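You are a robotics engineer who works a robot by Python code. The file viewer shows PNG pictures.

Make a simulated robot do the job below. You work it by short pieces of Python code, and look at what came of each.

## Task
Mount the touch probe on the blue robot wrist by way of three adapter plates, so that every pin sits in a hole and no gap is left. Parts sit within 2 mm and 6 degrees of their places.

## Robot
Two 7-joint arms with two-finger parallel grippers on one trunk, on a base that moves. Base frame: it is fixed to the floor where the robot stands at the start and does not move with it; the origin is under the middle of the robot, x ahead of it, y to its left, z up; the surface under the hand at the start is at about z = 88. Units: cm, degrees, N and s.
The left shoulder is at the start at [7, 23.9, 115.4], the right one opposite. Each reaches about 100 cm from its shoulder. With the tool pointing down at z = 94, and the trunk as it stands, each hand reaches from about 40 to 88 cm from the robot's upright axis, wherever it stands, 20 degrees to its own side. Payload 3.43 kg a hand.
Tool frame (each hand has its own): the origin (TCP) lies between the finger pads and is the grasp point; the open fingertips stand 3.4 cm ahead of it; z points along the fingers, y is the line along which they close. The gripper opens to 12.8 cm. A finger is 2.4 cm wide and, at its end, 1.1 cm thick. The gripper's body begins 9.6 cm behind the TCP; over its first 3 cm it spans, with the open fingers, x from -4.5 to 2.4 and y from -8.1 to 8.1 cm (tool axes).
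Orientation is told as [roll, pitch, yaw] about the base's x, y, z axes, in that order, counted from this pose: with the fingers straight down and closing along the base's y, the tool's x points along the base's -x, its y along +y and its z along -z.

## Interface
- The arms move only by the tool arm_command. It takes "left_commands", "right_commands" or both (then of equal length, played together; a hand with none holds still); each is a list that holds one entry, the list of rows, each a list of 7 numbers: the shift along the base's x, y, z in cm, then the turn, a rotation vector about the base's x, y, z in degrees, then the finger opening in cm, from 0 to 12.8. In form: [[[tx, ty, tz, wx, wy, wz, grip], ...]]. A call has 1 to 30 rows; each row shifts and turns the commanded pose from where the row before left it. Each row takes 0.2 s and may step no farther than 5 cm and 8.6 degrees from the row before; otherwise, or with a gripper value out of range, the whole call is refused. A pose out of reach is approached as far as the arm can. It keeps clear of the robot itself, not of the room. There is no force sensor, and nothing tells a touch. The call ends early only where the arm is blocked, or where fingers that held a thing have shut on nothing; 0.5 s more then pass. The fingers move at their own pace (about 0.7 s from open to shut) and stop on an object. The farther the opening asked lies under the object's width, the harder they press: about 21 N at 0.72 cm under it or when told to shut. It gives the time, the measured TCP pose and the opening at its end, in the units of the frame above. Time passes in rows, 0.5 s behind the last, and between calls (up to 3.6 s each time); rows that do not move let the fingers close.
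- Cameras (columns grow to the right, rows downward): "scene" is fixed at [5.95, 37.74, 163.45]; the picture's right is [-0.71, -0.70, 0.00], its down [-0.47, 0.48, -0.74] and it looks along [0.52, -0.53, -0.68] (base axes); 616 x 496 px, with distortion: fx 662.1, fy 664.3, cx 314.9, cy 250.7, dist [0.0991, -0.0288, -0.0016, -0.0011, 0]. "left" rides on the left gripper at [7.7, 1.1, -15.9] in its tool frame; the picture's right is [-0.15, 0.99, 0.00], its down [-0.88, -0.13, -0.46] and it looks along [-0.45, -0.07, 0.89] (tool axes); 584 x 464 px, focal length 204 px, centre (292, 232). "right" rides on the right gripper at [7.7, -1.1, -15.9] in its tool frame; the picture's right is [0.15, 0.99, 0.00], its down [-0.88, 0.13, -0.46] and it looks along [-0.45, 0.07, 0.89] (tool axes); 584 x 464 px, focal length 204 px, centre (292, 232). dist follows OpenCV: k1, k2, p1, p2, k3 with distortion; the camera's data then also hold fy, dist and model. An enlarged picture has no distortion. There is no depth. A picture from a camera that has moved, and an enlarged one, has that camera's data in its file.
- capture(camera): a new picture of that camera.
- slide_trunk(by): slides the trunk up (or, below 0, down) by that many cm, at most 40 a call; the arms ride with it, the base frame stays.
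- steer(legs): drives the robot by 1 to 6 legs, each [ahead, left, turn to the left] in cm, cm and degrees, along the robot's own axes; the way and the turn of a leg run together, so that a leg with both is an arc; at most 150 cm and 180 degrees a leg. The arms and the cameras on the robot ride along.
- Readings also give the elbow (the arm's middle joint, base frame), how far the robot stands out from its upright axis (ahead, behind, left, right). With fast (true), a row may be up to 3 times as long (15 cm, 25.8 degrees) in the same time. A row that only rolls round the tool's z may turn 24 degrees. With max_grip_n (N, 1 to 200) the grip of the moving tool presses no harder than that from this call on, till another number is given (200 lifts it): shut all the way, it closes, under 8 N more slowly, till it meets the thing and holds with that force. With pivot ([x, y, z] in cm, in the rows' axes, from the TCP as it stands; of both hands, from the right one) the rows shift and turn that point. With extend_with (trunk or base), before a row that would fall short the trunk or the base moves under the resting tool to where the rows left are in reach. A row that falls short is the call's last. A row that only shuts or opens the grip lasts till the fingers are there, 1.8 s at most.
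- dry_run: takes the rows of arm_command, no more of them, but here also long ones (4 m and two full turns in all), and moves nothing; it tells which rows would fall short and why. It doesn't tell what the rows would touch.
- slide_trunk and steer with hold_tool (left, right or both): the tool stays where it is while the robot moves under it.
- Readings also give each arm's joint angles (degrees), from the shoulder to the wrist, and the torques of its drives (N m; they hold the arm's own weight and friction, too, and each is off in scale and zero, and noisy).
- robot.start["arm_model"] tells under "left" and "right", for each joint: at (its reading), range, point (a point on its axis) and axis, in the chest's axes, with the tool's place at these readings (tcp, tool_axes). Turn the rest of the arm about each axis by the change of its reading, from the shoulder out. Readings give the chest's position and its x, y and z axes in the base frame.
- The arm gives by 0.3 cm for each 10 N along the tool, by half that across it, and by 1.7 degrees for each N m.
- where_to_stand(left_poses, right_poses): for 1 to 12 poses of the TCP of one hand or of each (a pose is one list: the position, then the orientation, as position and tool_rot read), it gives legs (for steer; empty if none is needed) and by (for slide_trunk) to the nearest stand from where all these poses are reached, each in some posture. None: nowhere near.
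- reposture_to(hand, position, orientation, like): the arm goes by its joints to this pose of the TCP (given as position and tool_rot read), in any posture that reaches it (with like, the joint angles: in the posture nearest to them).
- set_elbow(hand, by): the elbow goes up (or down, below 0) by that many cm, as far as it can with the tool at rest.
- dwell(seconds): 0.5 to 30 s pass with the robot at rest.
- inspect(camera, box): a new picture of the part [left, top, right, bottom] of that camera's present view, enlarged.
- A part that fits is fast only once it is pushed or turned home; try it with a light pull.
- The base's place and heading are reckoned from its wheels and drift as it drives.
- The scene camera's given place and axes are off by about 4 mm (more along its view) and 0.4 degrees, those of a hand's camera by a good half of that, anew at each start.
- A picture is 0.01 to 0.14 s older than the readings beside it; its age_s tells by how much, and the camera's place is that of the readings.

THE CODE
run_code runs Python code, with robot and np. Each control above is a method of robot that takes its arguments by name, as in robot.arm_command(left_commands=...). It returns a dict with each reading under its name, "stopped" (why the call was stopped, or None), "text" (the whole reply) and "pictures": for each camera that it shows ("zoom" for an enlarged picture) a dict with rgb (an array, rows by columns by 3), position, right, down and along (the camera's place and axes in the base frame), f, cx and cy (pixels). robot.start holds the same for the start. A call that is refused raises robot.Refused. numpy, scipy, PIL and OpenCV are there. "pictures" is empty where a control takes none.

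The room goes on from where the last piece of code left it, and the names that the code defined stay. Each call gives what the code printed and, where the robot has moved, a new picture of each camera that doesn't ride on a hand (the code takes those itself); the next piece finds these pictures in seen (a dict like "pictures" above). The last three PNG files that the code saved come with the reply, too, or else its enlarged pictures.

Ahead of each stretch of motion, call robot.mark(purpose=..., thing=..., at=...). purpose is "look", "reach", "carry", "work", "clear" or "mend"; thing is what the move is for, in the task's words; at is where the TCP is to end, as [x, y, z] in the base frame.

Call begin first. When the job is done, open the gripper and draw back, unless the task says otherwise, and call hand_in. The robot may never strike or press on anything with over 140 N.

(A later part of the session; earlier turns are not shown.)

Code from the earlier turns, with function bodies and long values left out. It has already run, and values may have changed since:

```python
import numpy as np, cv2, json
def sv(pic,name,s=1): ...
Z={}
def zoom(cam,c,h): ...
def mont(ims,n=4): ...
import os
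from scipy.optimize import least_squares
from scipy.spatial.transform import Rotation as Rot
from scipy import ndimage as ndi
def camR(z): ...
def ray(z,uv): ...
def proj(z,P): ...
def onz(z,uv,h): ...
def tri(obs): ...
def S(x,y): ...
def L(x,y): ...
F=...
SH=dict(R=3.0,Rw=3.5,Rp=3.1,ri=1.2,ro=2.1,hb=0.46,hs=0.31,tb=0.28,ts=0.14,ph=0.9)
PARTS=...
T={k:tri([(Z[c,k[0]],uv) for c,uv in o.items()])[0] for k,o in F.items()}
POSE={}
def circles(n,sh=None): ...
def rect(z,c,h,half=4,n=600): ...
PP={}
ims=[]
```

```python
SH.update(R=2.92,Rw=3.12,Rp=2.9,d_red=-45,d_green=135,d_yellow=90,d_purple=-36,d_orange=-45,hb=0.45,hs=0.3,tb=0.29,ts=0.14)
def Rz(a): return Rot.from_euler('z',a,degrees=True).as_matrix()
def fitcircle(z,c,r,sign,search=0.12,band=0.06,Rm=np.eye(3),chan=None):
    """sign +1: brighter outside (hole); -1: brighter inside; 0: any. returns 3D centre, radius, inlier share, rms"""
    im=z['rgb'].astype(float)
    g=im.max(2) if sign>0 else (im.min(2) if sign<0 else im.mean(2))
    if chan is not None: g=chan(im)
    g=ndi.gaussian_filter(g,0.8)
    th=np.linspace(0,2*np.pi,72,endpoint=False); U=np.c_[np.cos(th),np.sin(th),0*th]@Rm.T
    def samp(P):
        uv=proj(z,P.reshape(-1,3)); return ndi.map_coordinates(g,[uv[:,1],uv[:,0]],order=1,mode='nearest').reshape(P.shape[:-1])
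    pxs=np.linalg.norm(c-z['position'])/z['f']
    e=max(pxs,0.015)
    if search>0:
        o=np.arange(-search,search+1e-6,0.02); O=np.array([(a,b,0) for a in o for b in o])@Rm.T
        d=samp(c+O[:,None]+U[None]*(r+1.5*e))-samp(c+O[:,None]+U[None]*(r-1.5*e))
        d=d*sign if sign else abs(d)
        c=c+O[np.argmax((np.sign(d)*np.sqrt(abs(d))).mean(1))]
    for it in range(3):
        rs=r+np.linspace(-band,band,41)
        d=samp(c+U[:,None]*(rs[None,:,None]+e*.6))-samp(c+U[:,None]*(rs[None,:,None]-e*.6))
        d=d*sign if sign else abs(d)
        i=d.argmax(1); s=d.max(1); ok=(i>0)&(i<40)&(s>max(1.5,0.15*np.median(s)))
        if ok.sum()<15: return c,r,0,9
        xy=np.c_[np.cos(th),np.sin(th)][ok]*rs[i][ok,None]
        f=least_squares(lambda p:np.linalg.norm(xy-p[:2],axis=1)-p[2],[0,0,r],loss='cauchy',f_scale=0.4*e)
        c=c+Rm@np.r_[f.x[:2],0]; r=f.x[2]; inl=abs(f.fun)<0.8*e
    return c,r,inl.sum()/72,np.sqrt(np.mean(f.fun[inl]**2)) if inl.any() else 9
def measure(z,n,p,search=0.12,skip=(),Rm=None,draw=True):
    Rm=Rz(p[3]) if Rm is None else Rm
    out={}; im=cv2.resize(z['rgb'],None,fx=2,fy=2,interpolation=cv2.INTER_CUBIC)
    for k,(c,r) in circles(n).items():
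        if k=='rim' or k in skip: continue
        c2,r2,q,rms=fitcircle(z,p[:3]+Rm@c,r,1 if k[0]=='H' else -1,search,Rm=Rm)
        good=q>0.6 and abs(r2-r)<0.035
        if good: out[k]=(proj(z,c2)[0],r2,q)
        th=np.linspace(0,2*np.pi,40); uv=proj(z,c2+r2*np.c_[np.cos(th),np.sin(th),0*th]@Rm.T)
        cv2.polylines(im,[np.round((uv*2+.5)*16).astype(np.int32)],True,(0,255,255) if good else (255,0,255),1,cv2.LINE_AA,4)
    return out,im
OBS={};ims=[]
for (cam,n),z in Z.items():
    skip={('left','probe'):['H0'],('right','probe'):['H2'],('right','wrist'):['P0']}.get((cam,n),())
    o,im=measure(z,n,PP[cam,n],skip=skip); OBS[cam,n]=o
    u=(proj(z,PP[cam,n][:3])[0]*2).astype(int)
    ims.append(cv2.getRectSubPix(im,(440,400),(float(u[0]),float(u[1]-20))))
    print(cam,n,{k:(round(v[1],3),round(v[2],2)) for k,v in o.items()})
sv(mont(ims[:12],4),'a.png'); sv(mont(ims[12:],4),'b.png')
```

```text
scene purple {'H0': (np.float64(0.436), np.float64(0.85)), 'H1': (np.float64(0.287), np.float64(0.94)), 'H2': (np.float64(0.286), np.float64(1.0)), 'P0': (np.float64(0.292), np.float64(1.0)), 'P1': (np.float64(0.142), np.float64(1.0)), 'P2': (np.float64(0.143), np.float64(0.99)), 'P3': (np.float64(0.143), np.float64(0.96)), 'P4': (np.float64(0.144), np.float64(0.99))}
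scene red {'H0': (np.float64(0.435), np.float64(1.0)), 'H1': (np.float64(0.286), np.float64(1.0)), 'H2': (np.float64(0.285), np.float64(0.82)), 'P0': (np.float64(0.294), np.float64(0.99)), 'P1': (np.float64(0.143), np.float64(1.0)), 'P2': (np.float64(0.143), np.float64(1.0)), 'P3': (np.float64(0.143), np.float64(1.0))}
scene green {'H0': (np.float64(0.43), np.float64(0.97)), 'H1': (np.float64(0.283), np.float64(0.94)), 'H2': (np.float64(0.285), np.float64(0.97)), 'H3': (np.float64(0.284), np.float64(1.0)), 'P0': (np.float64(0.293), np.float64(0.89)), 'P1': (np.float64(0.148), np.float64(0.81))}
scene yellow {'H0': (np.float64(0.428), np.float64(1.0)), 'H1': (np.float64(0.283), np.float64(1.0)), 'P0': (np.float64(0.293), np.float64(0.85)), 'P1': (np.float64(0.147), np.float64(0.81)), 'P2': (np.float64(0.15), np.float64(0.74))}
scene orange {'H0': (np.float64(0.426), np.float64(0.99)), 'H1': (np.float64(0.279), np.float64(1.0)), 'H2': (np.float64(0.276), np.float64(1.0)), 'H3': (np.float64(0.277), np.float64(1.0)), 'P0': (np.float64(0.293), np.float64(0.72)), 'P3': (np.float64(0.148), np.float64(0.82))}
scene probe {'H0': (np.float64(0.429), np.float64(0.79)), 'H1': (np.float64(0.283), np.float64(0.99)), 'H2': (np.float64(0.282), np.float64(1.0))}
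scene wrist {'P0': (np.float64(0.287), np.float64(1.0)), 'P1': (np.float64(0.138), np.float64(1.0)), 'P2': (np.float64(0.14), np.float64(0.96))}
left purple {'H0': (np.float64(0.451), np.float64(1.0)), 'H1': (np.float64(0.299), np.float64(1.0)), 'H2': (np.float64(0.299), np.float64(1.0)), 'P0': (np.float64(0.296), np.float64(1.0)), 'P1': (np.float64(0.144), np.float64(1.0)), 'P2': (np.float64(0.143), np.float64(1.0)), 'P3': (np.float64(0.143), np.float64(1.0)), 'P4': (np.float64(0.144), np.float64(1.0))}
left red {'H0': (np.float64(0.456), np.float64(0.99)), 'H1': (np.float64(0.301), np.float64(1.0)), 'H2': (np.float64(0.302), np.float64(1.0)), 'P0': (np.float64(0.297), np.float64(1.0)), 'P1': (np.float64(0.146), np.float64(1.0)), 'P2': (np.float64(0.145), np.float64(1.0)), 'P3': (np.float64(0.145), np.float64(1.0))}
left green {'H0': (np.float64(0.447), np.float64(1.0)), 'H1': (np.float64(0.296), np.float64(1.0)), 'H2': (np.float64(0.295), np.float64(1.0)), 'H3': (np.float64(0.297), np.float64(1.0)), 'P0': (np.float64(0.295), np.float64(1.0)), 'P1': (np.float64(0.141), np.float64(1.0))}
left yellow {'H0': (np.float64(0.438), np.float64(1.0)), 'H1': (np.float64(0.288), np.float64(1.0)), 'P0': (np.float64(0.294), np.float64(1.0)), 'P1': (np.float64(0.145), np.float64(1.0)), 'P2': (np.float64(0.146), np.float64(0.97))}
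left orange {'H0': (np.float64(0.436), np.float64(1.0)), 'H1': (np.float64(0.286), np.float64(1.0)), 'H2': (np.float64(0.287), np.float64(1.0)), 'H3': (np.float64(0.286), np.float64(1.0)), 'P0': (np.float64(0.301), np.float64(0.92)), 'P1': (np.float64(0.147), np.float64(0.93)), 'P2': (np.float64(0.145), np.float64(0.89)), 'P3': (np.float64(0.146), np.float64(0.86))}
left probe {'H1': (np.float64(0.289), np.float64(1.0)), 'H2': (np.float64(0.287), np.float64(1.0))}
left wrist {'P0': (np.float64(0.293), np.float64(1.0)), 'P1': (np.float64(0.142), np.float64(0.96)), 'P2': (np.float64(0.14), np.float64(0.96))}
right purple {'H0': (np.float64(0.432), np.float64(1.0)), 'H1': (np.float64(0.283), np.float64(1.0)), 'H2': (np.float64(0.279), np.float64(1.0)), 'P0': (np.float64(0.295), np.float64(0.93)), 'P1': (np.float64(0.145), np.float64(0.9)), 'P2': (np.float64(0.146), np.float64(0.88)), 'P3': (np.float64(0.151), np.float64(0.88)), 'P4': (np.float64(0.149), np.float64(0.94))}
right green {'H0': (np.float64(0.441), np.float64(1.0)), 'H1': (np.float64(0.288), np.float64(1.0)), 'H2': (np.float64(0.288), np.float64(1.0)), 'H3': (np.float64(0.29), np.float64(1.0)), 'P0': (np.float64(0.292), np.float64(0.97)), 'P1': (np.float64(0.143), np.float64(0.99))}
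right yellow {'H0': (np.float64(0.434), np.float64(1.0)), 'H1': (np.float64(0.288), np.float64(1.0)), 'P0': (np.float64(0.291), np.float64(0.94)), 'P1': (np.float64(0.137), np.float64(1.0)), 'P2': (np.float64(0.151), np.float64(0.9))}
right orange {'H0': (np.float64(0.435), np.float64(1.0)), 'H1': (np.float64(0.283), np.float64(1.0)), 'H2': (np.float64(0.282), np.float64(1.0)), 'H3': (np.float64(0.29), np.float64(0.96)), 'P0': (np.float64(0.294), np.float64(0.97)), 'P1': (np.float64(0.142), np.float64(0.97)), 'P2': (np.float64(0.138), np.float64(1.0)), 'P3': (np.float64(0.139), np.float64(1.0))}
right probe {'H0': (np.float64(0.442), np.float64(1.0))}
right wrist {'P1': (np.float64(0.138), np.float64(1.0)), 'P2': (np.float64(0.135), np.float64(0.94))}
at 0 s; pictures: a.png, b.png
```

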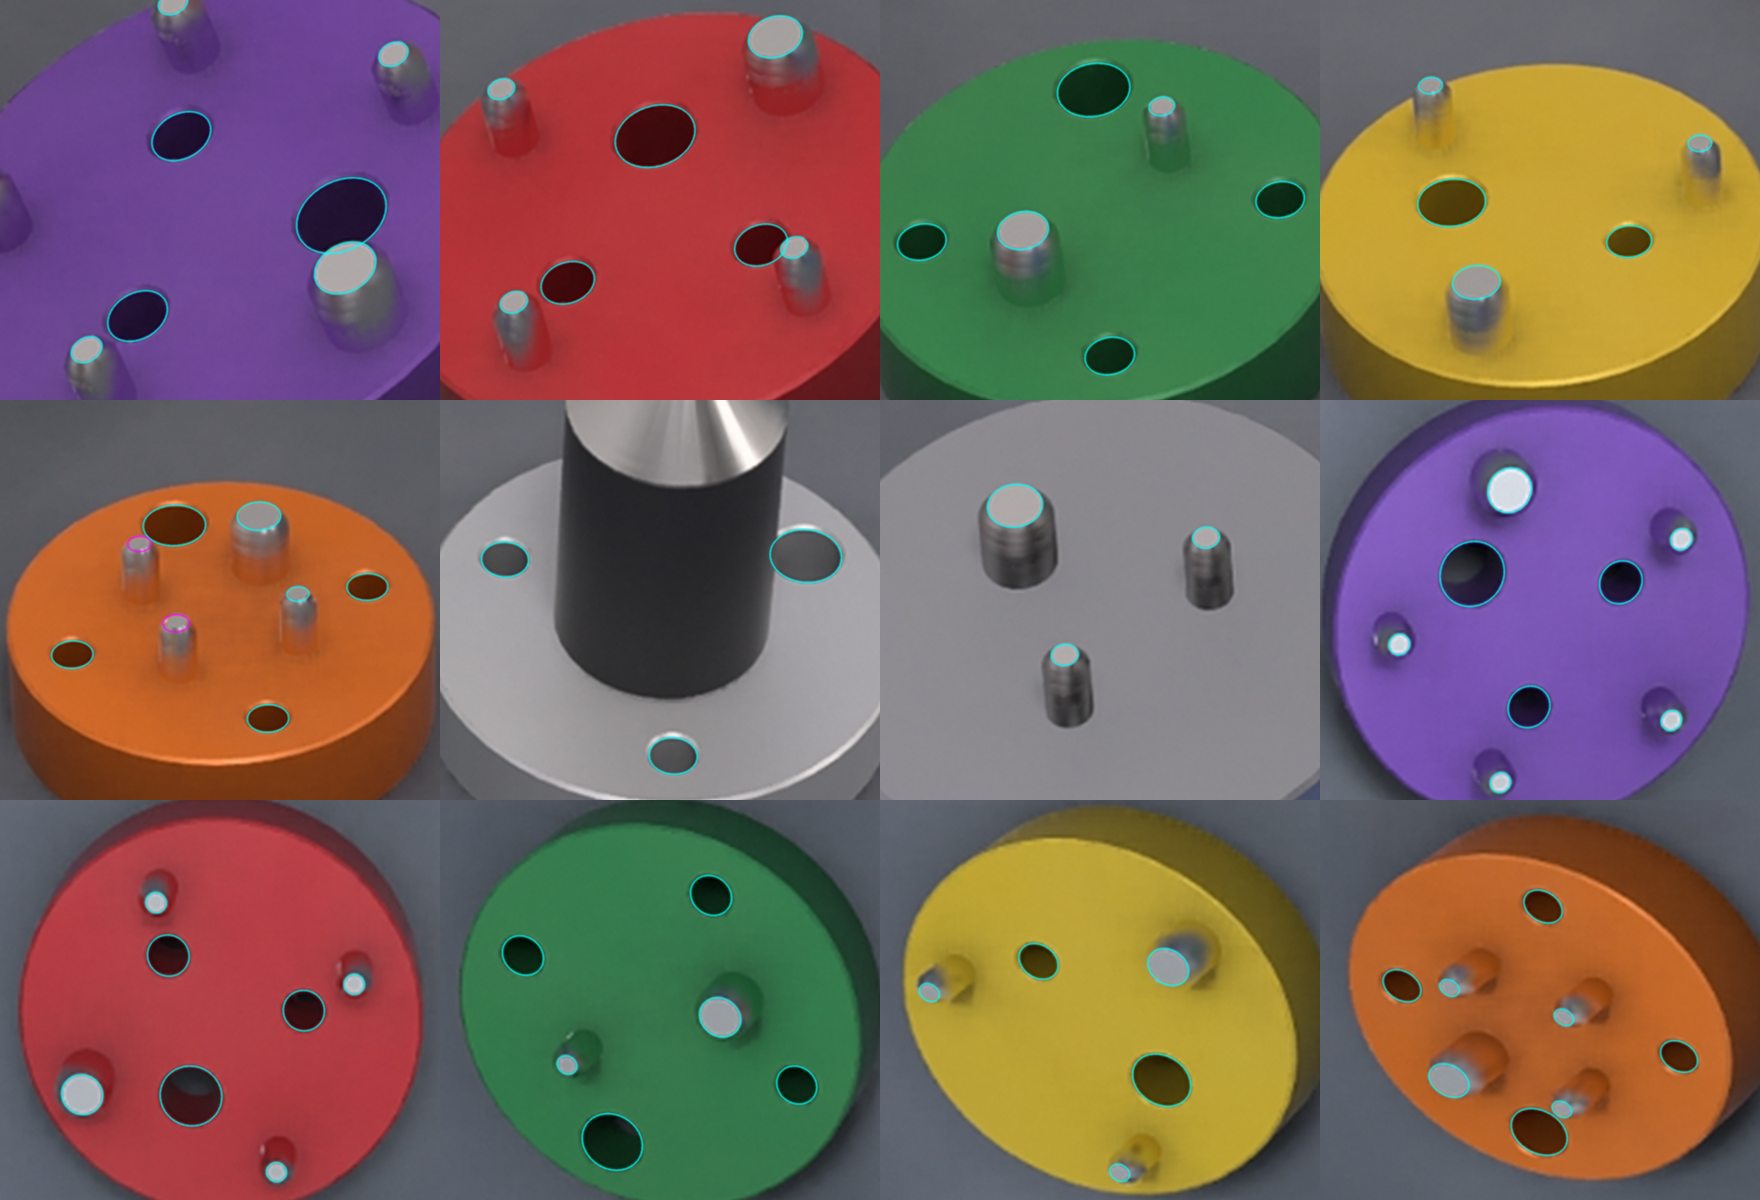

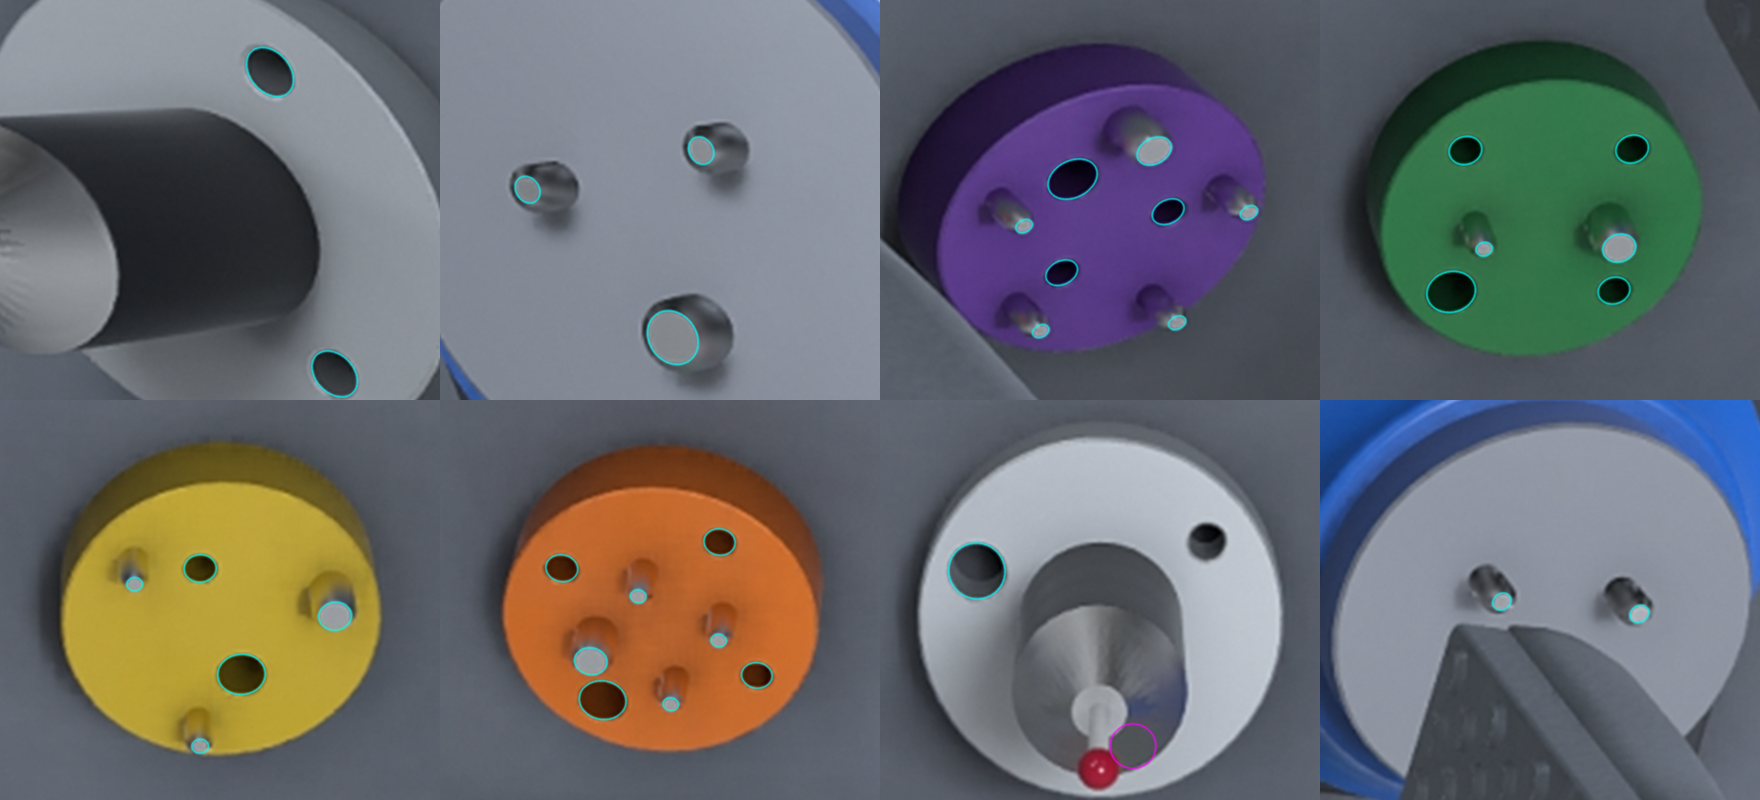

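```python
OBS['right','probe'],_=measure(Z['right','probe'],'probe',PP['right','probe'],skip=['H1'])
DATA=[dict(cam=c,stand=c+'0',z=Z[c,n],part=n,state=n,obs=o) for (c,n),o in OBS.items()]
ST={n:POSE[n].copy() for n in POSE}   # states: x,y,z,yaw
CE={c:np.zeros(6) for c in ['scene','left','right']}
SE={}
def corr(z,cam,stand=None,ce=None,se=None):
    e=(ce or CE)[cam].copy(); se=SE if se is None else se
    if stand in se: e=e+se[stand]
    R=camR(z); R2=Rot.from_rotvec(e[3:],degrees=True).as_matrix()@R
    o=dict(z); o['position']=z['position']+e[:3]@R; o['right'],o['down'],o['along']=R2; return o
EXTRA=[]
SK=['ri','ro','ph','d_red','d_green','d_yellow','d_purple','d_orange']
def BA(verbose=True):
    stands=sorted({d['stand'] for d in DATA if d['cam']!='scene'}); sts=list(ST)
    x0=np.r_[np.concatenate([CE[c] for c in CE]),np.concatenate([SE.get(s,np.zeros(6)) for s in stands]),np.concatenate([ST[s] for s in sts]),[SH[k] for k in SK]]
    def un(x):
        i=0;ce={};se={};st={}
        for c in CE: ce[c]=x[i:i+6];i+=6
        for s in stands: se[s]=x[i:i+6];i+=6
        for s in sts: st[s]=x[i:i+len(ST[s])];i+=len(ST[s])
        sh=dict(SH); sh.update(zip(SK,x[i:])); return ce,se,st,sh
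    def res(x,rep=False):
        ce,se,st,sh=un(x); r=[]
        for d in DATA:
            if not d['obs']: continue
            z=corr(d['z'],d['cam'],d['stand'],ce,se); C=circles(d['part'],sh); p=st[d['state']]
            P=np.array([C[k][0] for k in d['obs']])@pR(p).T+p[:3]
            e=(proj(z,P)-np.array([v[0] for v in d['obs'].values()]))*((p[:3]-z['position'])@z['along'])/z['f']
            if rep: print(d['stand'],d['state'],len(e),'rms mm %.3f'%(10*np.sqrt((e**2).mean())),np.round(e.mean(0)*10,2))
            r.append(e.ravel()/0.01)
        for c in ce: r.append(ce[c]/(np.array([.3,.3,.5,.3,.3,.3]) if c=='scene' else np.array([.15,.15,.25,.17,.17,.17])))
        for s in se: r.append(se[s]/np.array([.02,.02,.02,.04,.04,.04]))
        r.append(np.array([st[n][2]-st['red'][2] for n in ['green','yellow','purple','orange']])/0.005)
        for fn in EXTRA: r.append(np.atleast_1d(fn(ce,se,st,sh)))
        return np.concatenate(r)
    f=least_squares(res,x0,loss='soft_l1',f_scale=2,x_scale='jac')
    ce,se,st,sh=un(f.x); CE.update(ce);SE.update(se);ST.update(st);SH.update(sh)
    sd=un(np.sqrt(np.diag(np.linalg.pinv(f.jac.T@f.jac))))
    if verbose: res(f.x,True)
    for c in ce: print(c,ce[c],'+-',sd[0][c])
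    for c in se: print(c,np.round(se[c],3))
    for s in st: print(s,st[s],'+-',sd[2][s])
    print({k:round(float(sh[k]),3) for k in SK},'cost',f.cost)
def pR(p): return Rz(p[3]) if len(p)==4 else Rot.from_rotvec([p[4],p[5],0],degrees=True).as_matrix()@Rz(p[3])
BA()
FZ={}
FZ['left',0]=zoom('left',(222,228),28);FZ['left',1]=zoom('left',(364,208),28)
FZ['right',0]=zoom('right',(222,210),28);FZ['right',1]=zoom('right',(360,226),28)
sv(mont([z['rgb'] for z in FZ.values()],2),'a.png',1.5)
```

```text
scene0 purple 8 rms mm 0.025 [0.01 0.  ]
scene0 red 7 rms mm 0.015 [-0.01 -0.  ]
scene0 green 6 rms mm 0.024 [-0. -0.]
scene0 yellow 5 rms mm 0.036 [-0.   -0.02]
scene0 orange 6 rms mm 0.026 [0.01 0.02]
scene0 probe 3 rms mm 0.020 [-0.  0.]
scene0 wrist 3 rms mm 0.014 [ 0.   -0.01]
left0 purple 8 rms mm 0.022 [ 0. -0.]
left0 red 7 rms mm 0.029 [-0.01 -0.  ]
left0 green 6 rms mm 0.028 [-0.    0.02]
left0 yellow 5 rms mm 0.022 [ 0.01 -0.  ]
left0 orange 8 rms mm 0.034 [ 0.   -0.01]
left0 probe 2 rms mm 0.038 [-0.01  0.01]
left0 wrist 3 rms mm 0.020 [ 0.01 -0.02]
right0 purple 8 rms mm 0.038 [-0.    0.01]
right0 green 6 rms mm 0.027 [ 0.01 -0.03]
right0 yellow 5 rms mm 0.036 [-0.   -0.02]
right0 orange 8 rms mm 0.028 [-0.01  0.02]
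right0 probe 2 rms mm 0.034 [ 0.01 -0.  ]
right0 wrist 2 rms mm 0.026 [-0.02  0.02]
scene [-0.02 -0.37 -0.19 -0.02 -0.1   0.25] +- [0.15 0.16 0.3  0.05 0.09 0.08]
left [ 0.02 -0.16  0.29  0.03 -0.11 -0.05] +- [0.13 0.12 0.19 0.08 0.07 0.1 ]
right [-0.01  0.08 -0.13  0.16 -0.01 -0.1 ] +- [0.14 0.12 0.19 0.08 0.07 0.1 ]
left0 [ 0.   -0.    0.    0.   -0.01 -0.  ]
right0 [-0.    0.   -0.    0.01 -0.   -0.01]
wrist [50.05  3.41 94.14  2.9 ] +- [0.15 0.11 0.29 0.21]
red [ 62.74  14.22  89.58 -31.1 ] +- [0.18 0.13 0.31 0.23]
green [ 62.7    2.19  89.58 -36.1 ] +- [0.18 0.12 0.31 0.14]
yellow [65.29 -8.85 89.58 27.89] +- [0.19 0.14 0.31 0.25]
purple [  61.55   26.34   89.58 -131.46] +- [0.19 0.16 0.31 0.2 ]
orange [ 69.02 -19.03  89.58 -25.8 ] +- [0.21 0.17 0.31 0.14]
probe [  48.03  -14.59   89.15 -104.32] +- [0.15 0.14 0.31 0.16]
{'ri': 1.196, 'ro': 2.094, 'ph': 0.935, 'd_red': -44.981, 'd_green': 134.968, 'd_yellow': 90.088, 'd_purple': -36.081, 'd_orange': -44.968} cost 11.747690297045773
at 0 s; pictures: a.png
```

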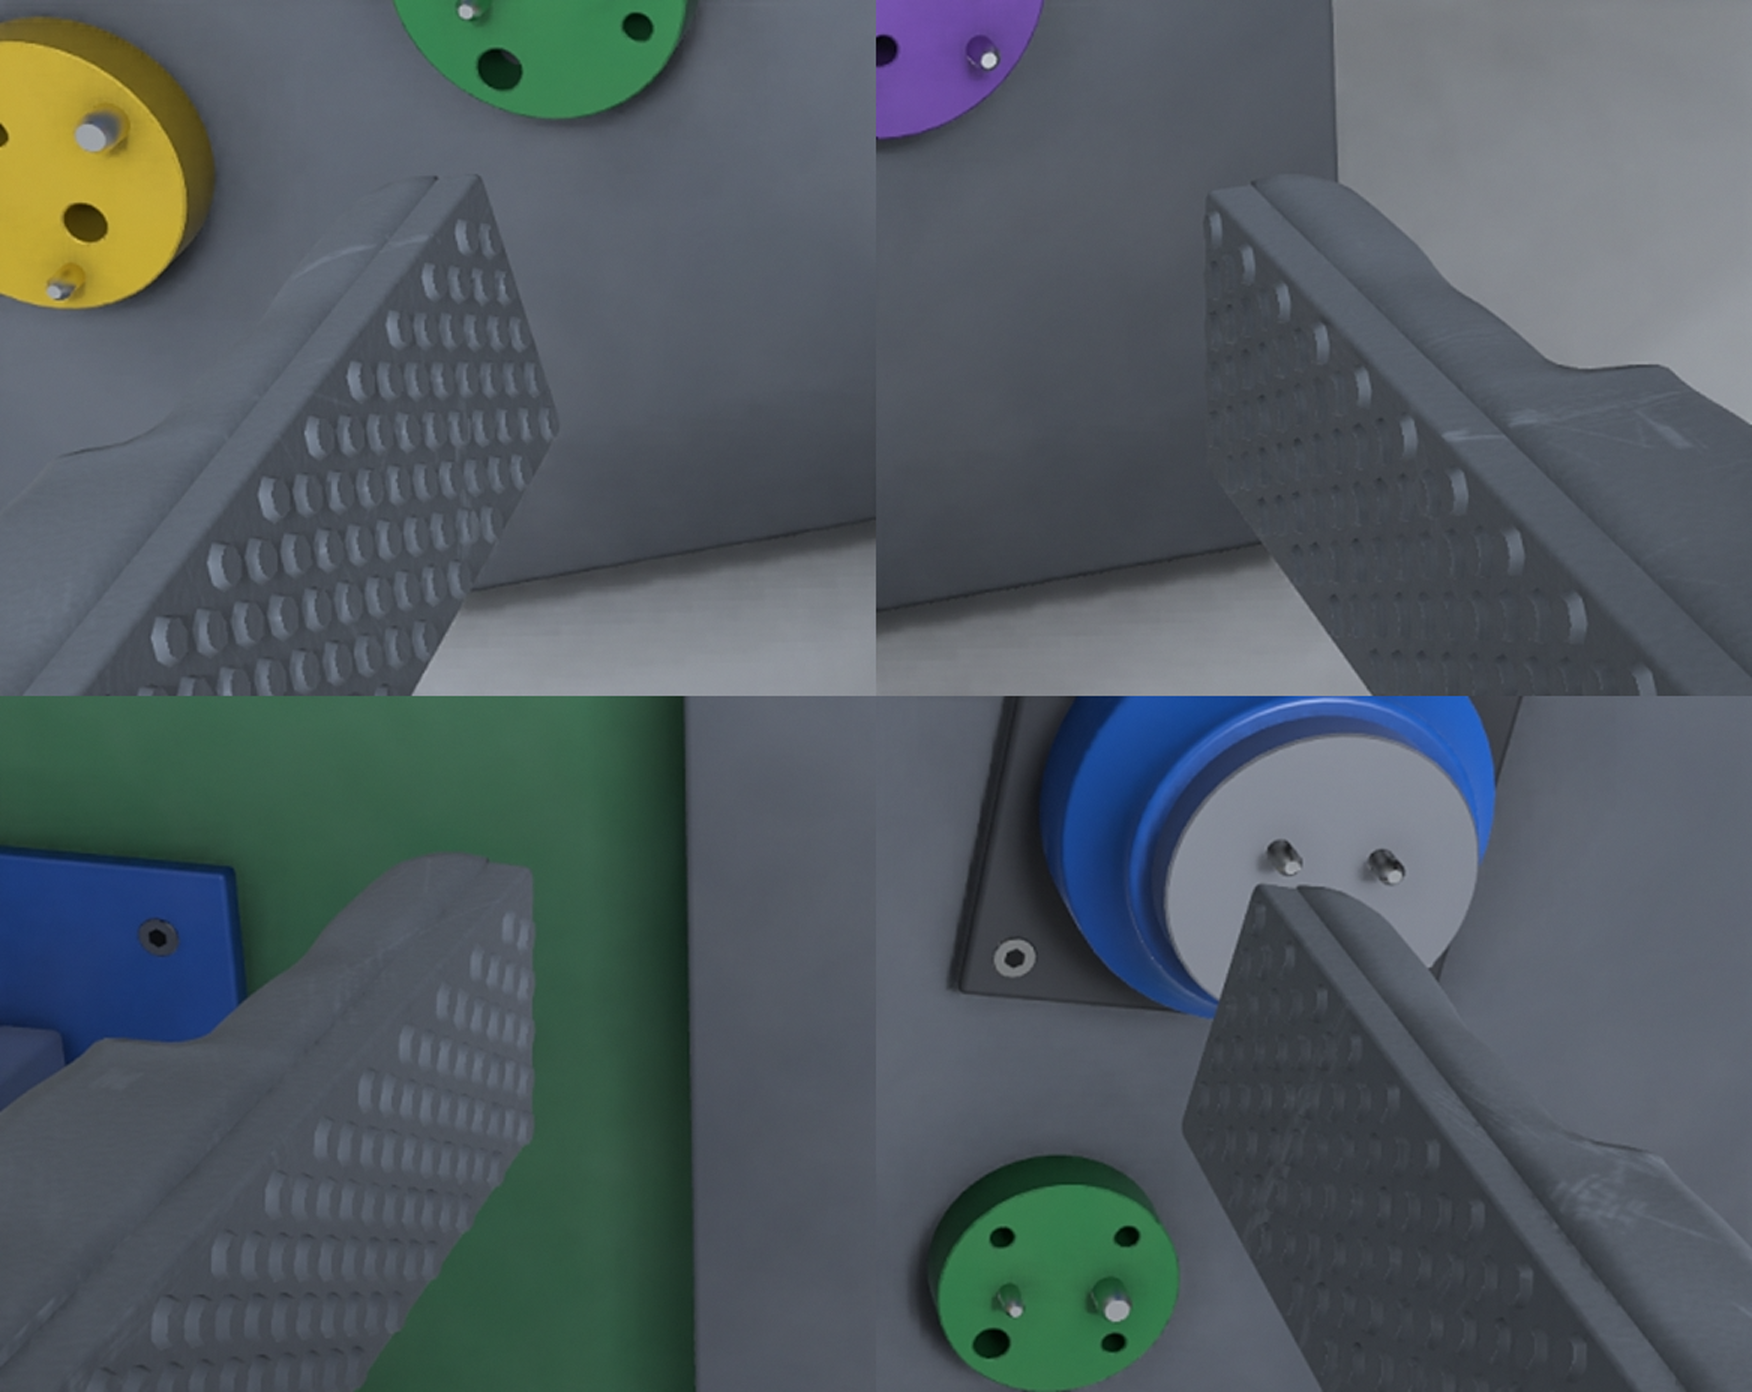

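```python
R0=np.diag([-1.,1,-1])
def toolR(rpy): return Rot.from_euler('xyz',rpy,degrees=True).as_matrix()@R0
cur=robot.start
def tp(h,r=None):
    r=r or cur; return np.array(r[h+'_position']),toolR(r[h+'_tool_rot'])
pts={('left',0):[(481,175),(560,428)],('left',1):[(1206-876,190),(1207-876,460)],('right',0):[(531,868-696),(532,1140-696)],('right',1):[(1256-876,884-696),(1181-876,1130-696)]}
for k,v in pts.items():
    z=corr(FZ[k],k[0],k[0]+'0'); p,R=tp(k[0])
    for uv in v:
        d=ray(z,(np.array(uv)+.5)/1.5-.5)[0]@R; o=(z['position']-p)@R
        print(k,o+d*(3.4-o[2])/d[2], o)
def drawc(im,z,c,r,col=(0,255,255),s=2,Rm=np.eye(3)):
    th=np.linspace(0,2*np.pi,73); uv=proj(z,np.array(c)+r*np.c_[np.cos(th),np.sin(th),0*th]@Rm.T)
    for u in uv: cv2.circle(im,tuple(np.round(((u+.5)*s-.5)*16).astype(int).tolist()),16,col,-1,cv2.LINE_AA,4)
def big(z,s=2): return cv2.resize(z['rgb'],None,fx=s,fy=s,interpolation=cv2.INTER_CUBIC)
ims=[]
for n,ls in [('green',[(0,2.9),(-1.6,2.9)]),('probe',[(0,2.9),(-1.2,2.9),(0,1.3),(4,1.3),(5,.4),(7.6,.3)])]:
    z=corr(Z['scene',n],'scene'); im=big(z)
    for h,r in ls: drawc(im,z,ST[n][:3]+[0,0,h],r)
    ims.append(im[100:900,250:1000])
sv(np.hstack(ims),'a.png')
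```

```text
('left', 0) [ 0.92 -6.48  3.4 ] [  7.64   1.21 -15.75]
('left', 0) [-1.43 -6.48  3.4 ] [  7.64   1.21 -15.75]
('left', 1) [1.01 6.52 3.4 ] [  7.64   1.21 -15.75]
('left', 1) [-1.29  6.52  3.4 ] [  7.64   1.21 -15.75]
('right', 0) [ 0.95 -6.31  3.4 ] [  7.82  -1.08 -16.22]
('right', 0) [-1.43 -6.29  3.4 ] [  7.82  -1.08 -16.22]
('right', 1) [0.98 6.58 3.4 ] [  7.82  -1.08 -16.22]
('right', 1) [-1.35  6.59  3.4 ] [  7.82  -1.08 -16.22]
at 0 s; pictures: a.png
```

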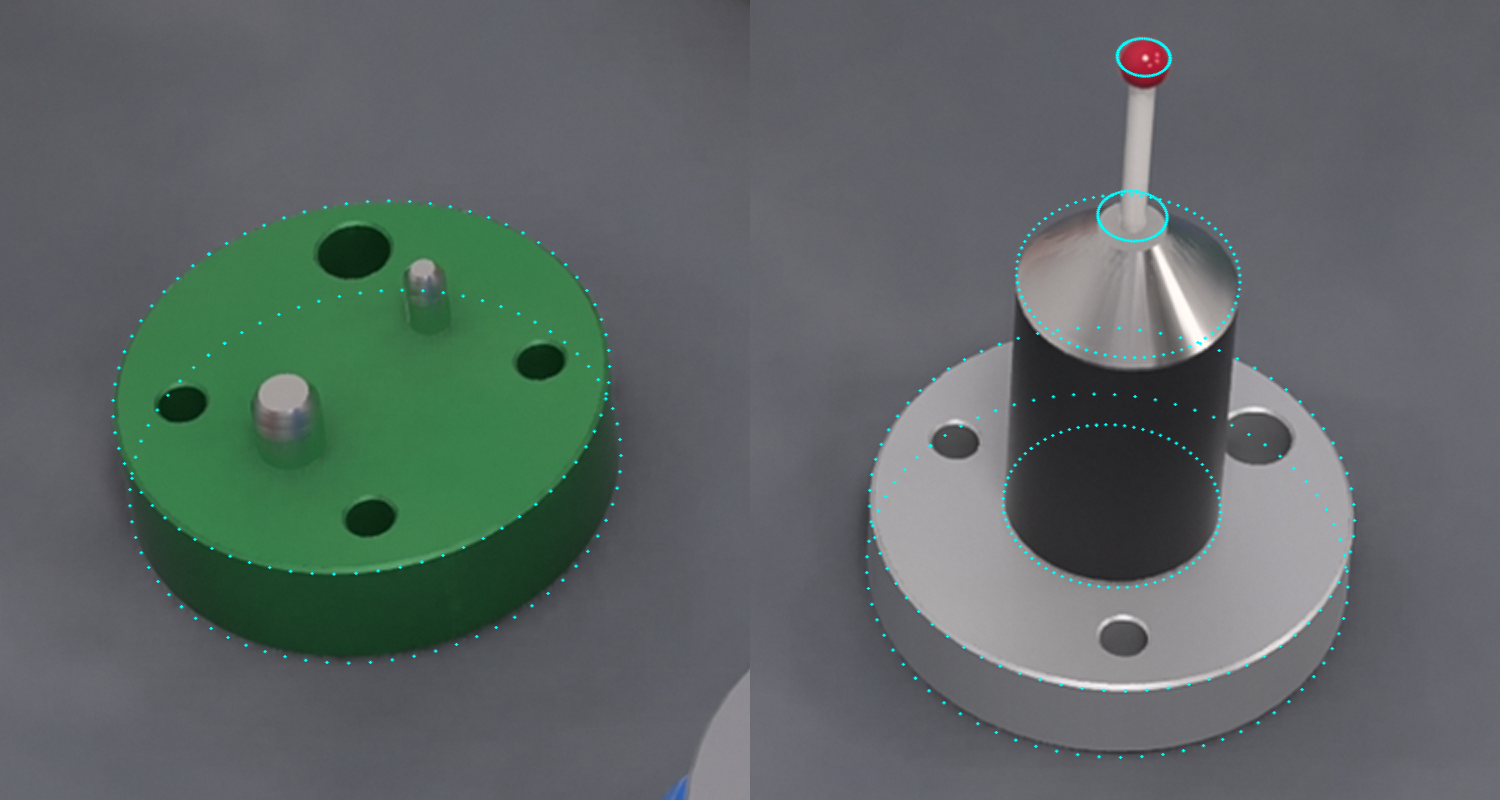

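```python
sc=robot.capture(camera='scene')['pictures']['scene']; lc=robot.capture(camera='left')['pictures']['left']; rc=robot.capture(camera='right')['pictures']['right']
def und(uv):
    K=np.array([[sc['f'],0,sc['cx']],[0,sc['fy'],sc['cy']],[0,0,1]])
    q=cv2.undistortPoints(np.array([[uv]],float),K,sc['dist'])[0,0]; return q*sc['f']+[sc['cx'],sc['cy']]
scc=corr(sc,'scene');rcc=corr(rc,'right');lcc=corr(lc,'left')
print('table far corner',onz(scc,und((278,204)),88),'near',onz(scc,und((452,305)),88))
print('wall foot',onz(lcc,[(400,152),(580,116)],0),onz(rcc,[(470,218),(580,226)],0))
for nm,a,b in [('blue panel top near',(460,236),(216,163)),('blue panel top far',(570,141),(36,146)),('glass1 near',(484,247),(214,144)),('glass1 far',(590,148),(27,126)),('stand corner',(323,141),(215,280))]:
    print(nm,*tri([(scc,und(a)),(rcc,b)]))
print('stand',*tri([(scc,und((323,141))),(lcc,(74,273))]))
def mk(h,pos,yaw,g,r=None):
    p,R=tp(h,r); return [*(np.array(pos)-p),*Rot.from_matrix(toolR([0,0,yaw])@R.T).as_rotvec(degrees=True),g]
def seq(h,poses):
    p,R=tp(h); y=cur[h+'_tool_rot'][2]; rows=[]
    for q in poses:
        rows.append([*map(float,np.array(q[:3])-p),0,0,float(q[3]-y),8]); p=np.array(q[:3]); y=q[3]
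    return rows
print(robot.dry_run(left_commands=[seq('left',[(62.7,14.2,97,-17),(62.7,14.2,91.7,-17),(62.7,14.2,100,-17),(50,3.4,100,17),(50,3.4,97.8,17),(50,3.4,103,17),(62.7,2.2,100,5),(62.7,2.2,91.7,5),(50,3.4,102,0)])])['text'])
print(robot.dry_run(right_commands=[seq('right',[(65.3,-8.85,97,-25),(65.3,-8.85,91.7,-25),(65.3,-8.85,103,-25),(50,3.4,103,40),(50,3.4,101,40),(50,3.4,106,40),(48,-14.6,102,45),(48,-14.6,91.7,45),(48,-14.6,105,45),(50,3.4,105,-28),(50,3.4,112,-28)])])['text'])
```

```text
table far corner [[ 77.67 -25.9   88.  ]] near [[ 40.12 -27.79  88.  ]]
wall foot [[ 73.15  84.9    0.  ]
 [ 68.17 187.85   0.  ]] [[ 74.26 125.83   0.  ]
 [ 68.13 213.57   0.  ]]
blue panel top near [ 42.33 -30.42  99.15] [0.17, 0.17]
blue panel top far [ 44.31 -65.89  98.12] [0.02, 0.02]
glass1 near [ 38.66 -30.83  99.09] [0.03, 0.03]
glass1 far [ 40.76 -66.12  98.16] [0.04, 0.04]
stand corner [ 70.24 -30.31 102.44] [0.52, 0.52]
stand [ 69.95 -29.51 103.26] [0.13, 0.13]
every row is in reach
every row is in reach
at 0 s; pictures: scene
```

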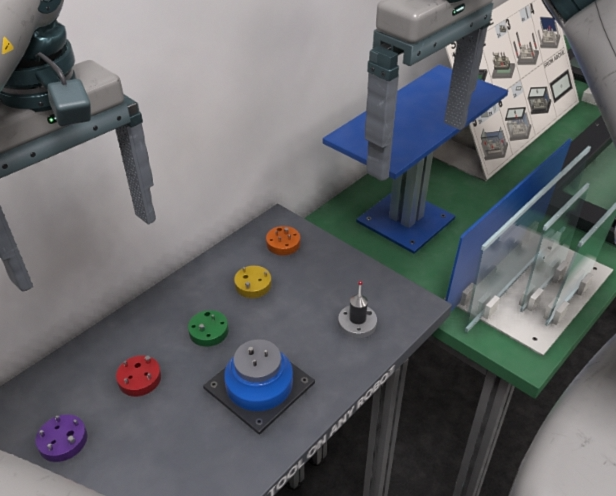

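```python
from scipy.interpolate import BSpline
CMD={h:np.r_[cur[h+'_position'],cur[h+'_tool_rot'][2],12.8] for h in ['left','right']}  # x,y,z,yaw,grip
def path(h,ctrl,n=None,v=3.2,w=7.0):
    """smooth B-spline from the commanded pose by the control points (x,y,z,yaw,grip), eased at both ends"""
    C=np.array([CMD[h]]+[np.array(c,float) for c in ctrl]); k=min(2,len(C)-1)
    t=np.r_[[0]*k,np.linspace(0,1,len(C)-k+1),[1]*k]; Q=BSpline(t,C,k)(np.linspace(0,1,600))
    d=np.diff(Q,axis=0); s=np.r_[0,np.cumsum(np.maximum(np.linalg.norm(d[:,:3],axis=1)/v,abs(d[:,3])/w)+1e-9)]
    n=n or max(2,int(np.ceil(s[-1]))+3)
    wv=np.minimum(1,np.minimum(np.arange(n)+.6,n-np.arange(n)-.6)/3.); u=np.r_[0,np.cumsum(wv)]/wv.sum()*s[-1]
    return np.array([np.interp(u,s,Q[:,i]) for i in range(5)]).T
def rows(Q): return [[*map(float,b[:3]-a[:3]),0.,0.,float(b[3]-a[3]),float(np.clip(b[4],0,12.8))] for a,b in zip(Q[:-1],Q[1:])]
def show(r,hs):
    print('t',r['time_s'],'stopped',r['stopped'],'chest',r['chest position'],r['robot x, y, heading'])
    for h in hs: print(h,r[h+'_position'],r[h+'_tool_rot'],'gap',r[h+'_finger_gap'],'cmd',CMD[h],'\n  j',r[h+'_joint angles'],'tq',r[h+'_joint torques'],'elb',r[h+'_elbow'])
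def run(tilt=None,kw={},**Qs):
    global cur
    a={}
    for h,Q in Qs.items():
        rr=rows(Q)
        if tilt is not None:
            for q in rr: q[3]=float(tilt[0]/len(rr)); q[4]=float(tilt[1]/len(rr))
        a[h+'_commands']=[rr]
    r=robot.arm_command(**a,**kw); cur=r
    for h,Q in Qs.items(): CMD[h]=Q[-1].copy()
    show(r,Qs); return r
p=ST['red']
robot.mark(purpose='reach',thing='red adapter plate',at=[float(p[0]),float(p[1]),91.7])
r=run(left=path('left',[(p[0],p[1],106,-24,8.2),(p[0],p[1],95.5,-24,8.2)]))
print(r['text'], r['pictures'].keys())
```

```text
t 3.5 stopped None chest [0.48, -0.04, 115.49] [0.21, -0.0, -0.0]
left [62.74, 14.17, 95.76] [-0.2, 0.0, -23.6] gap 8.22 cmd [ 62.74  14.22  95.5  -24.     8.2 ] 
  j [98.9, 31.1, -96.8, 96.6, -82.8, 86.7, -138.9] tq [23.52, 0.13, 10.34, -1.38, -0.08, 0.15, 0.05] elb [44.97, 43.43, 121.0]
time_s: 3.5
left_position: [62.74, 14.17, 95.76]
left_tool_rot: [-0.2, 0.0, -23.6]
left_finger_gap: 8.22
left_joint angles: [98.9, 31.1, -96.8, 96.6, -82.8, 86.7, -138.9]
left_joint torques: [23.52, 0.13, 10.34, -1.38, -0.08, 0.15, 0.05]
left_elbow: [44.97, 43.43, 121.0]
right_position: [41.54, -15.35, 125.5]
right_tool_rot: [0.0, 0.0, 0.0]
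right_finger_gap: 12.79
right_joint angles: [116.2, 33.4, -64.4, 112.2, -51.1, 115.0, -87.0]
right_joint torques: [18.89, -4.44, 6.67, -4.1, -0.1, -0.09, 0.06]
right_elbow: [40.15, -45.15, 133.34]
left joints allow a turn about the tool's z of: [30.0, -330.0]
trunk travel left (down, up): [-63.4, 30.6]
robot x, y, heading: [0.21, -0.0, -0.0]
stands out: [67.9, 29.9, 50.7, 53.1]
chest position: [0.48, -0.04, 115.49]
chest axes: [[1.0, 0.0, -0.0042], [0.0, 1.0, 0.0001], [0.0042, -0.0001, 1.0]] dict_keys([])
at 4 s; pictures: scene
```

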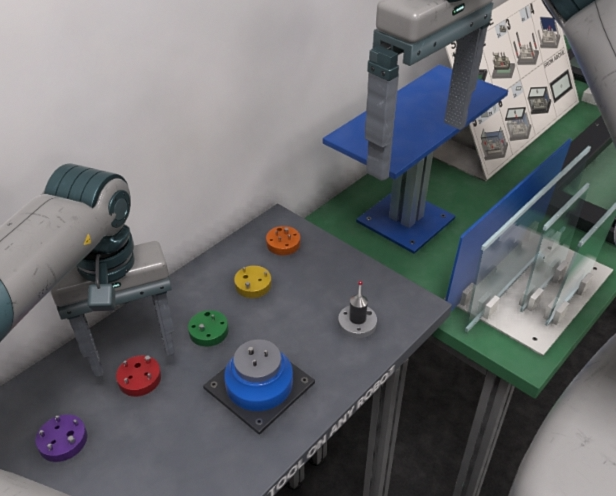

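```python
def zoomat(cam,P,rad=3.6,full=None):
    full=full or robot.capture(camera=cam)['pictures'][cam]
    th=np.linspace(0,2*np.pi,16); Q=np.array(P)+np.r_[rad*np.c_[np.cos(th),np.sin(th),0*th],[[0,0,1.5]]]
    fc=corr(full,cam); uv=proj(fc,Q)
    if cam=='scene':
        q=(uv-[full['cx'],full['cy']])/full['f']; r2=(q**2).sum(1)[:,None]; uv=q*(1+full['dist'][0]*r2+full['dist'][1]*r2**2)*[full['f'],full['fy']]+[full['cx'],full['cy']]
    H,W=full['rgb'].shape[:2]; c=uv.mean(0)
    if not(5<c[0]<W-5 and 5<c[1]<H-5) or (np.array(P)-fc['position'])@fc['along']<1: return None
    lo=np.maximum(uv.min(0),0); hi=np.minimum(uv.max(0),[W,H])
    return robot.inspect(camera=cam,box=[int(lo[0]),int(lo[1]),int(hi[0]),int(hi[1])])['pictures']['zoom']
def look(cam,stand,items,add=True,search=0.2,skip={}):
    full=robot.capture(camera=cam)['pictures'][cam]; ims=[];ds=[]
    for it in items:
        n,s=(it,it) if isinstance(it,str) else it
        p=ST[s] if isinstance(s,str) else s
        z=zoomat(cam,p[:3],full=full)
        if z is None: print('out of view',n); continue
        zc=corr(z,cam,stand)
        o,im=measure(zc,n,p,search=search,Rm=pR(p),skip=skip.get(n,()))
        if o:
            C=circles(n); d=np.median([onz(zc,v[0],(p[:3]+pR(p)@C[k][0])[2])[0]-(p[:3]+pR(p)@C[k][0]) for k,v in o.items()],0)
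            p2=p.copy(); p2[:3]+=d; o,im=measure(zc,n,p2,search=0.06,Rm=pR(p),skip=skip.get(n,()))
            print(cam,n,list(o),'shift',d)
        ims.append(cv2.resize(im,(584,464),interpolation=cv2.INTER_AREA))
        ds.append(dict(cam=cam,stand=stand,z=z,part=n,state=s,obs=o))
    if add: DATA.extend(ds)
    return ds,ims,full
ds,ims,full=look('left','left1',['red','green','purple','wrist','yellow'])
sv(mont(ims+[full['rgb']],3),'a.png')
print(full['position'],ds[0]['z']['position'],ds[1]['z']['position'])
BA()
```

```text
left red ['H0', 'H1', 'H2', 'P0', 'P1', 'P2', 'P3'] shift [-0.02 -0.23  0.  ]
left green ['H2', 'H3'] shift [-0.02 -0.22  0.  ]
left purple ['H0', 'H1', 'H2', 'P0', 'P1', 'P2', 'P3', 'P4'] shift [-0.01 -0.28  0.  ]
left wrist ['P1'] shift [-0.01 -0.19  0.  ]
left yellow ['H1', 'P0', 'P1'] shift [-0.02 -0.28  0.  ]
[ 56.18  18.33 111.63] [ 56.18  18.33 111.63] [ 56.18  18.33 111.63]
scene0 purple 8 rms mm 0.024 [0.01 0.  ]
scene0 red 7 rms mm 0.019 [-0.02  0.  ]
scene0 green 6 rms mm 0.025 [-0.01  0.  ]
scene0 yellow 5 rms mm 0.040 [ 0.   -0.03]
scene0 orange 6 rms mm 0.025 [0.01 0.01]
scene0 probe 3 rms mm 0.024 [0.   0.01]
scene0 wrist 3 rms mm 0.018 [ 0.   -0.02]
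left0 purple 8 rms mm 0.023 [-0.01 -0.  ]
left0 red 7 rms mm 0.027 [-0. -0.]
left0 green 6 rms mm 0.033 [0.01 0.03]
left0 yellow 5 rms mm 0.019 [ 0.01 -0.01]
left0 orange 8 rms mm 0.032 [-0.   -0.01]
left0 probe 2 rms mm 0.042 [-0.02  0.01]
left0 wrist 3 rms mm 0.025 [ 0.01 -0.03]
right0 purple 8 rms mm 0.045 [0.   0.01]
right0 green 6 rms mm 0.026 [ 0.   -0.03]
right0 yellow 5 rms mm 0.037 [-0.   -0.02]
right0 orange 8 rms mm 0.026 [-0.    0.02]
right0 probe 2 rms mm 0.042 [0.01 0.01]
right0 wrist 2 rms mm 0.016 [-0.  0.]
left1 red 7 rms mm 0.029 [-0.01  0.  ]
left1 green 2 rms mm 0.037 [-0.05  0.  ]
left1 purple 8 rms mm 0.041 [ 0.02 -0.  ]
left1 wrist 1 rms mm 0.022 [0.02 0.02]
left1 yellow 3 rms mm 0.039 [ 0.03 -0.01]
scene [ 0.19 -0.35 -0.5   0.01 -0.16  0.26] +- [0.13 0.15 0.16 0.04 0.09 0.08]
left [-0.08 -0.35  0.07 -0.05 -0.15 -0.08] +- [0.08 0.11 0.17 0.06 0.07 0.1 ]
right [-0.08 -0.13 -0.41  0.09  0.01 -0.13] +- [0.09 0.11 0.17 0.07 0.07 0.1 ]
left0 [-0.01  0.01  0.01  0.04  0.07 -0.  ]
left1 [ 0.01 -0.01 -0.01 -0.05 -0.09 -0.  ]
right0 [-0.   -0.   -0.    0.01  0.   -0.01]
wrist [49.74  3.3  94.16  2.9 ] +- [0.08 0.08 0.18 0.2 ]
red [ 62.46  14.13  89.57 -31.11] +- [0.09 0.09 0.19 0.2 ]
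green [ 62.41   2.07  89.57 -36.15] +- [0.09 0.09 0.19 0.14]
yellow [65.   -9.   89.57 27.9 ] +- [0.09 0.09 0.19 0.24]
purple [  61.27   26.27   89.57 -131.51] +- [0.1  0.1  0.19 0.18]
orange [ 68.74 -19.2   89.57 -25.82] +- [0.1  0.1  0.19 0.14]
probe [  47.7   -14.74   89.16 -104.35] +- [0.09 0.09 0.19 0.16]
{'ri': 1.198, 'ro': 2.098, 'ph': 0.939, 'd_red': -45.011, 'd_green': 134.982, 'd_yellow': 90.046, 'd_purple': -36.066, 'd_orange': -44.974} cost 24.206396230754994
at 4 s; pictures: a.png
```

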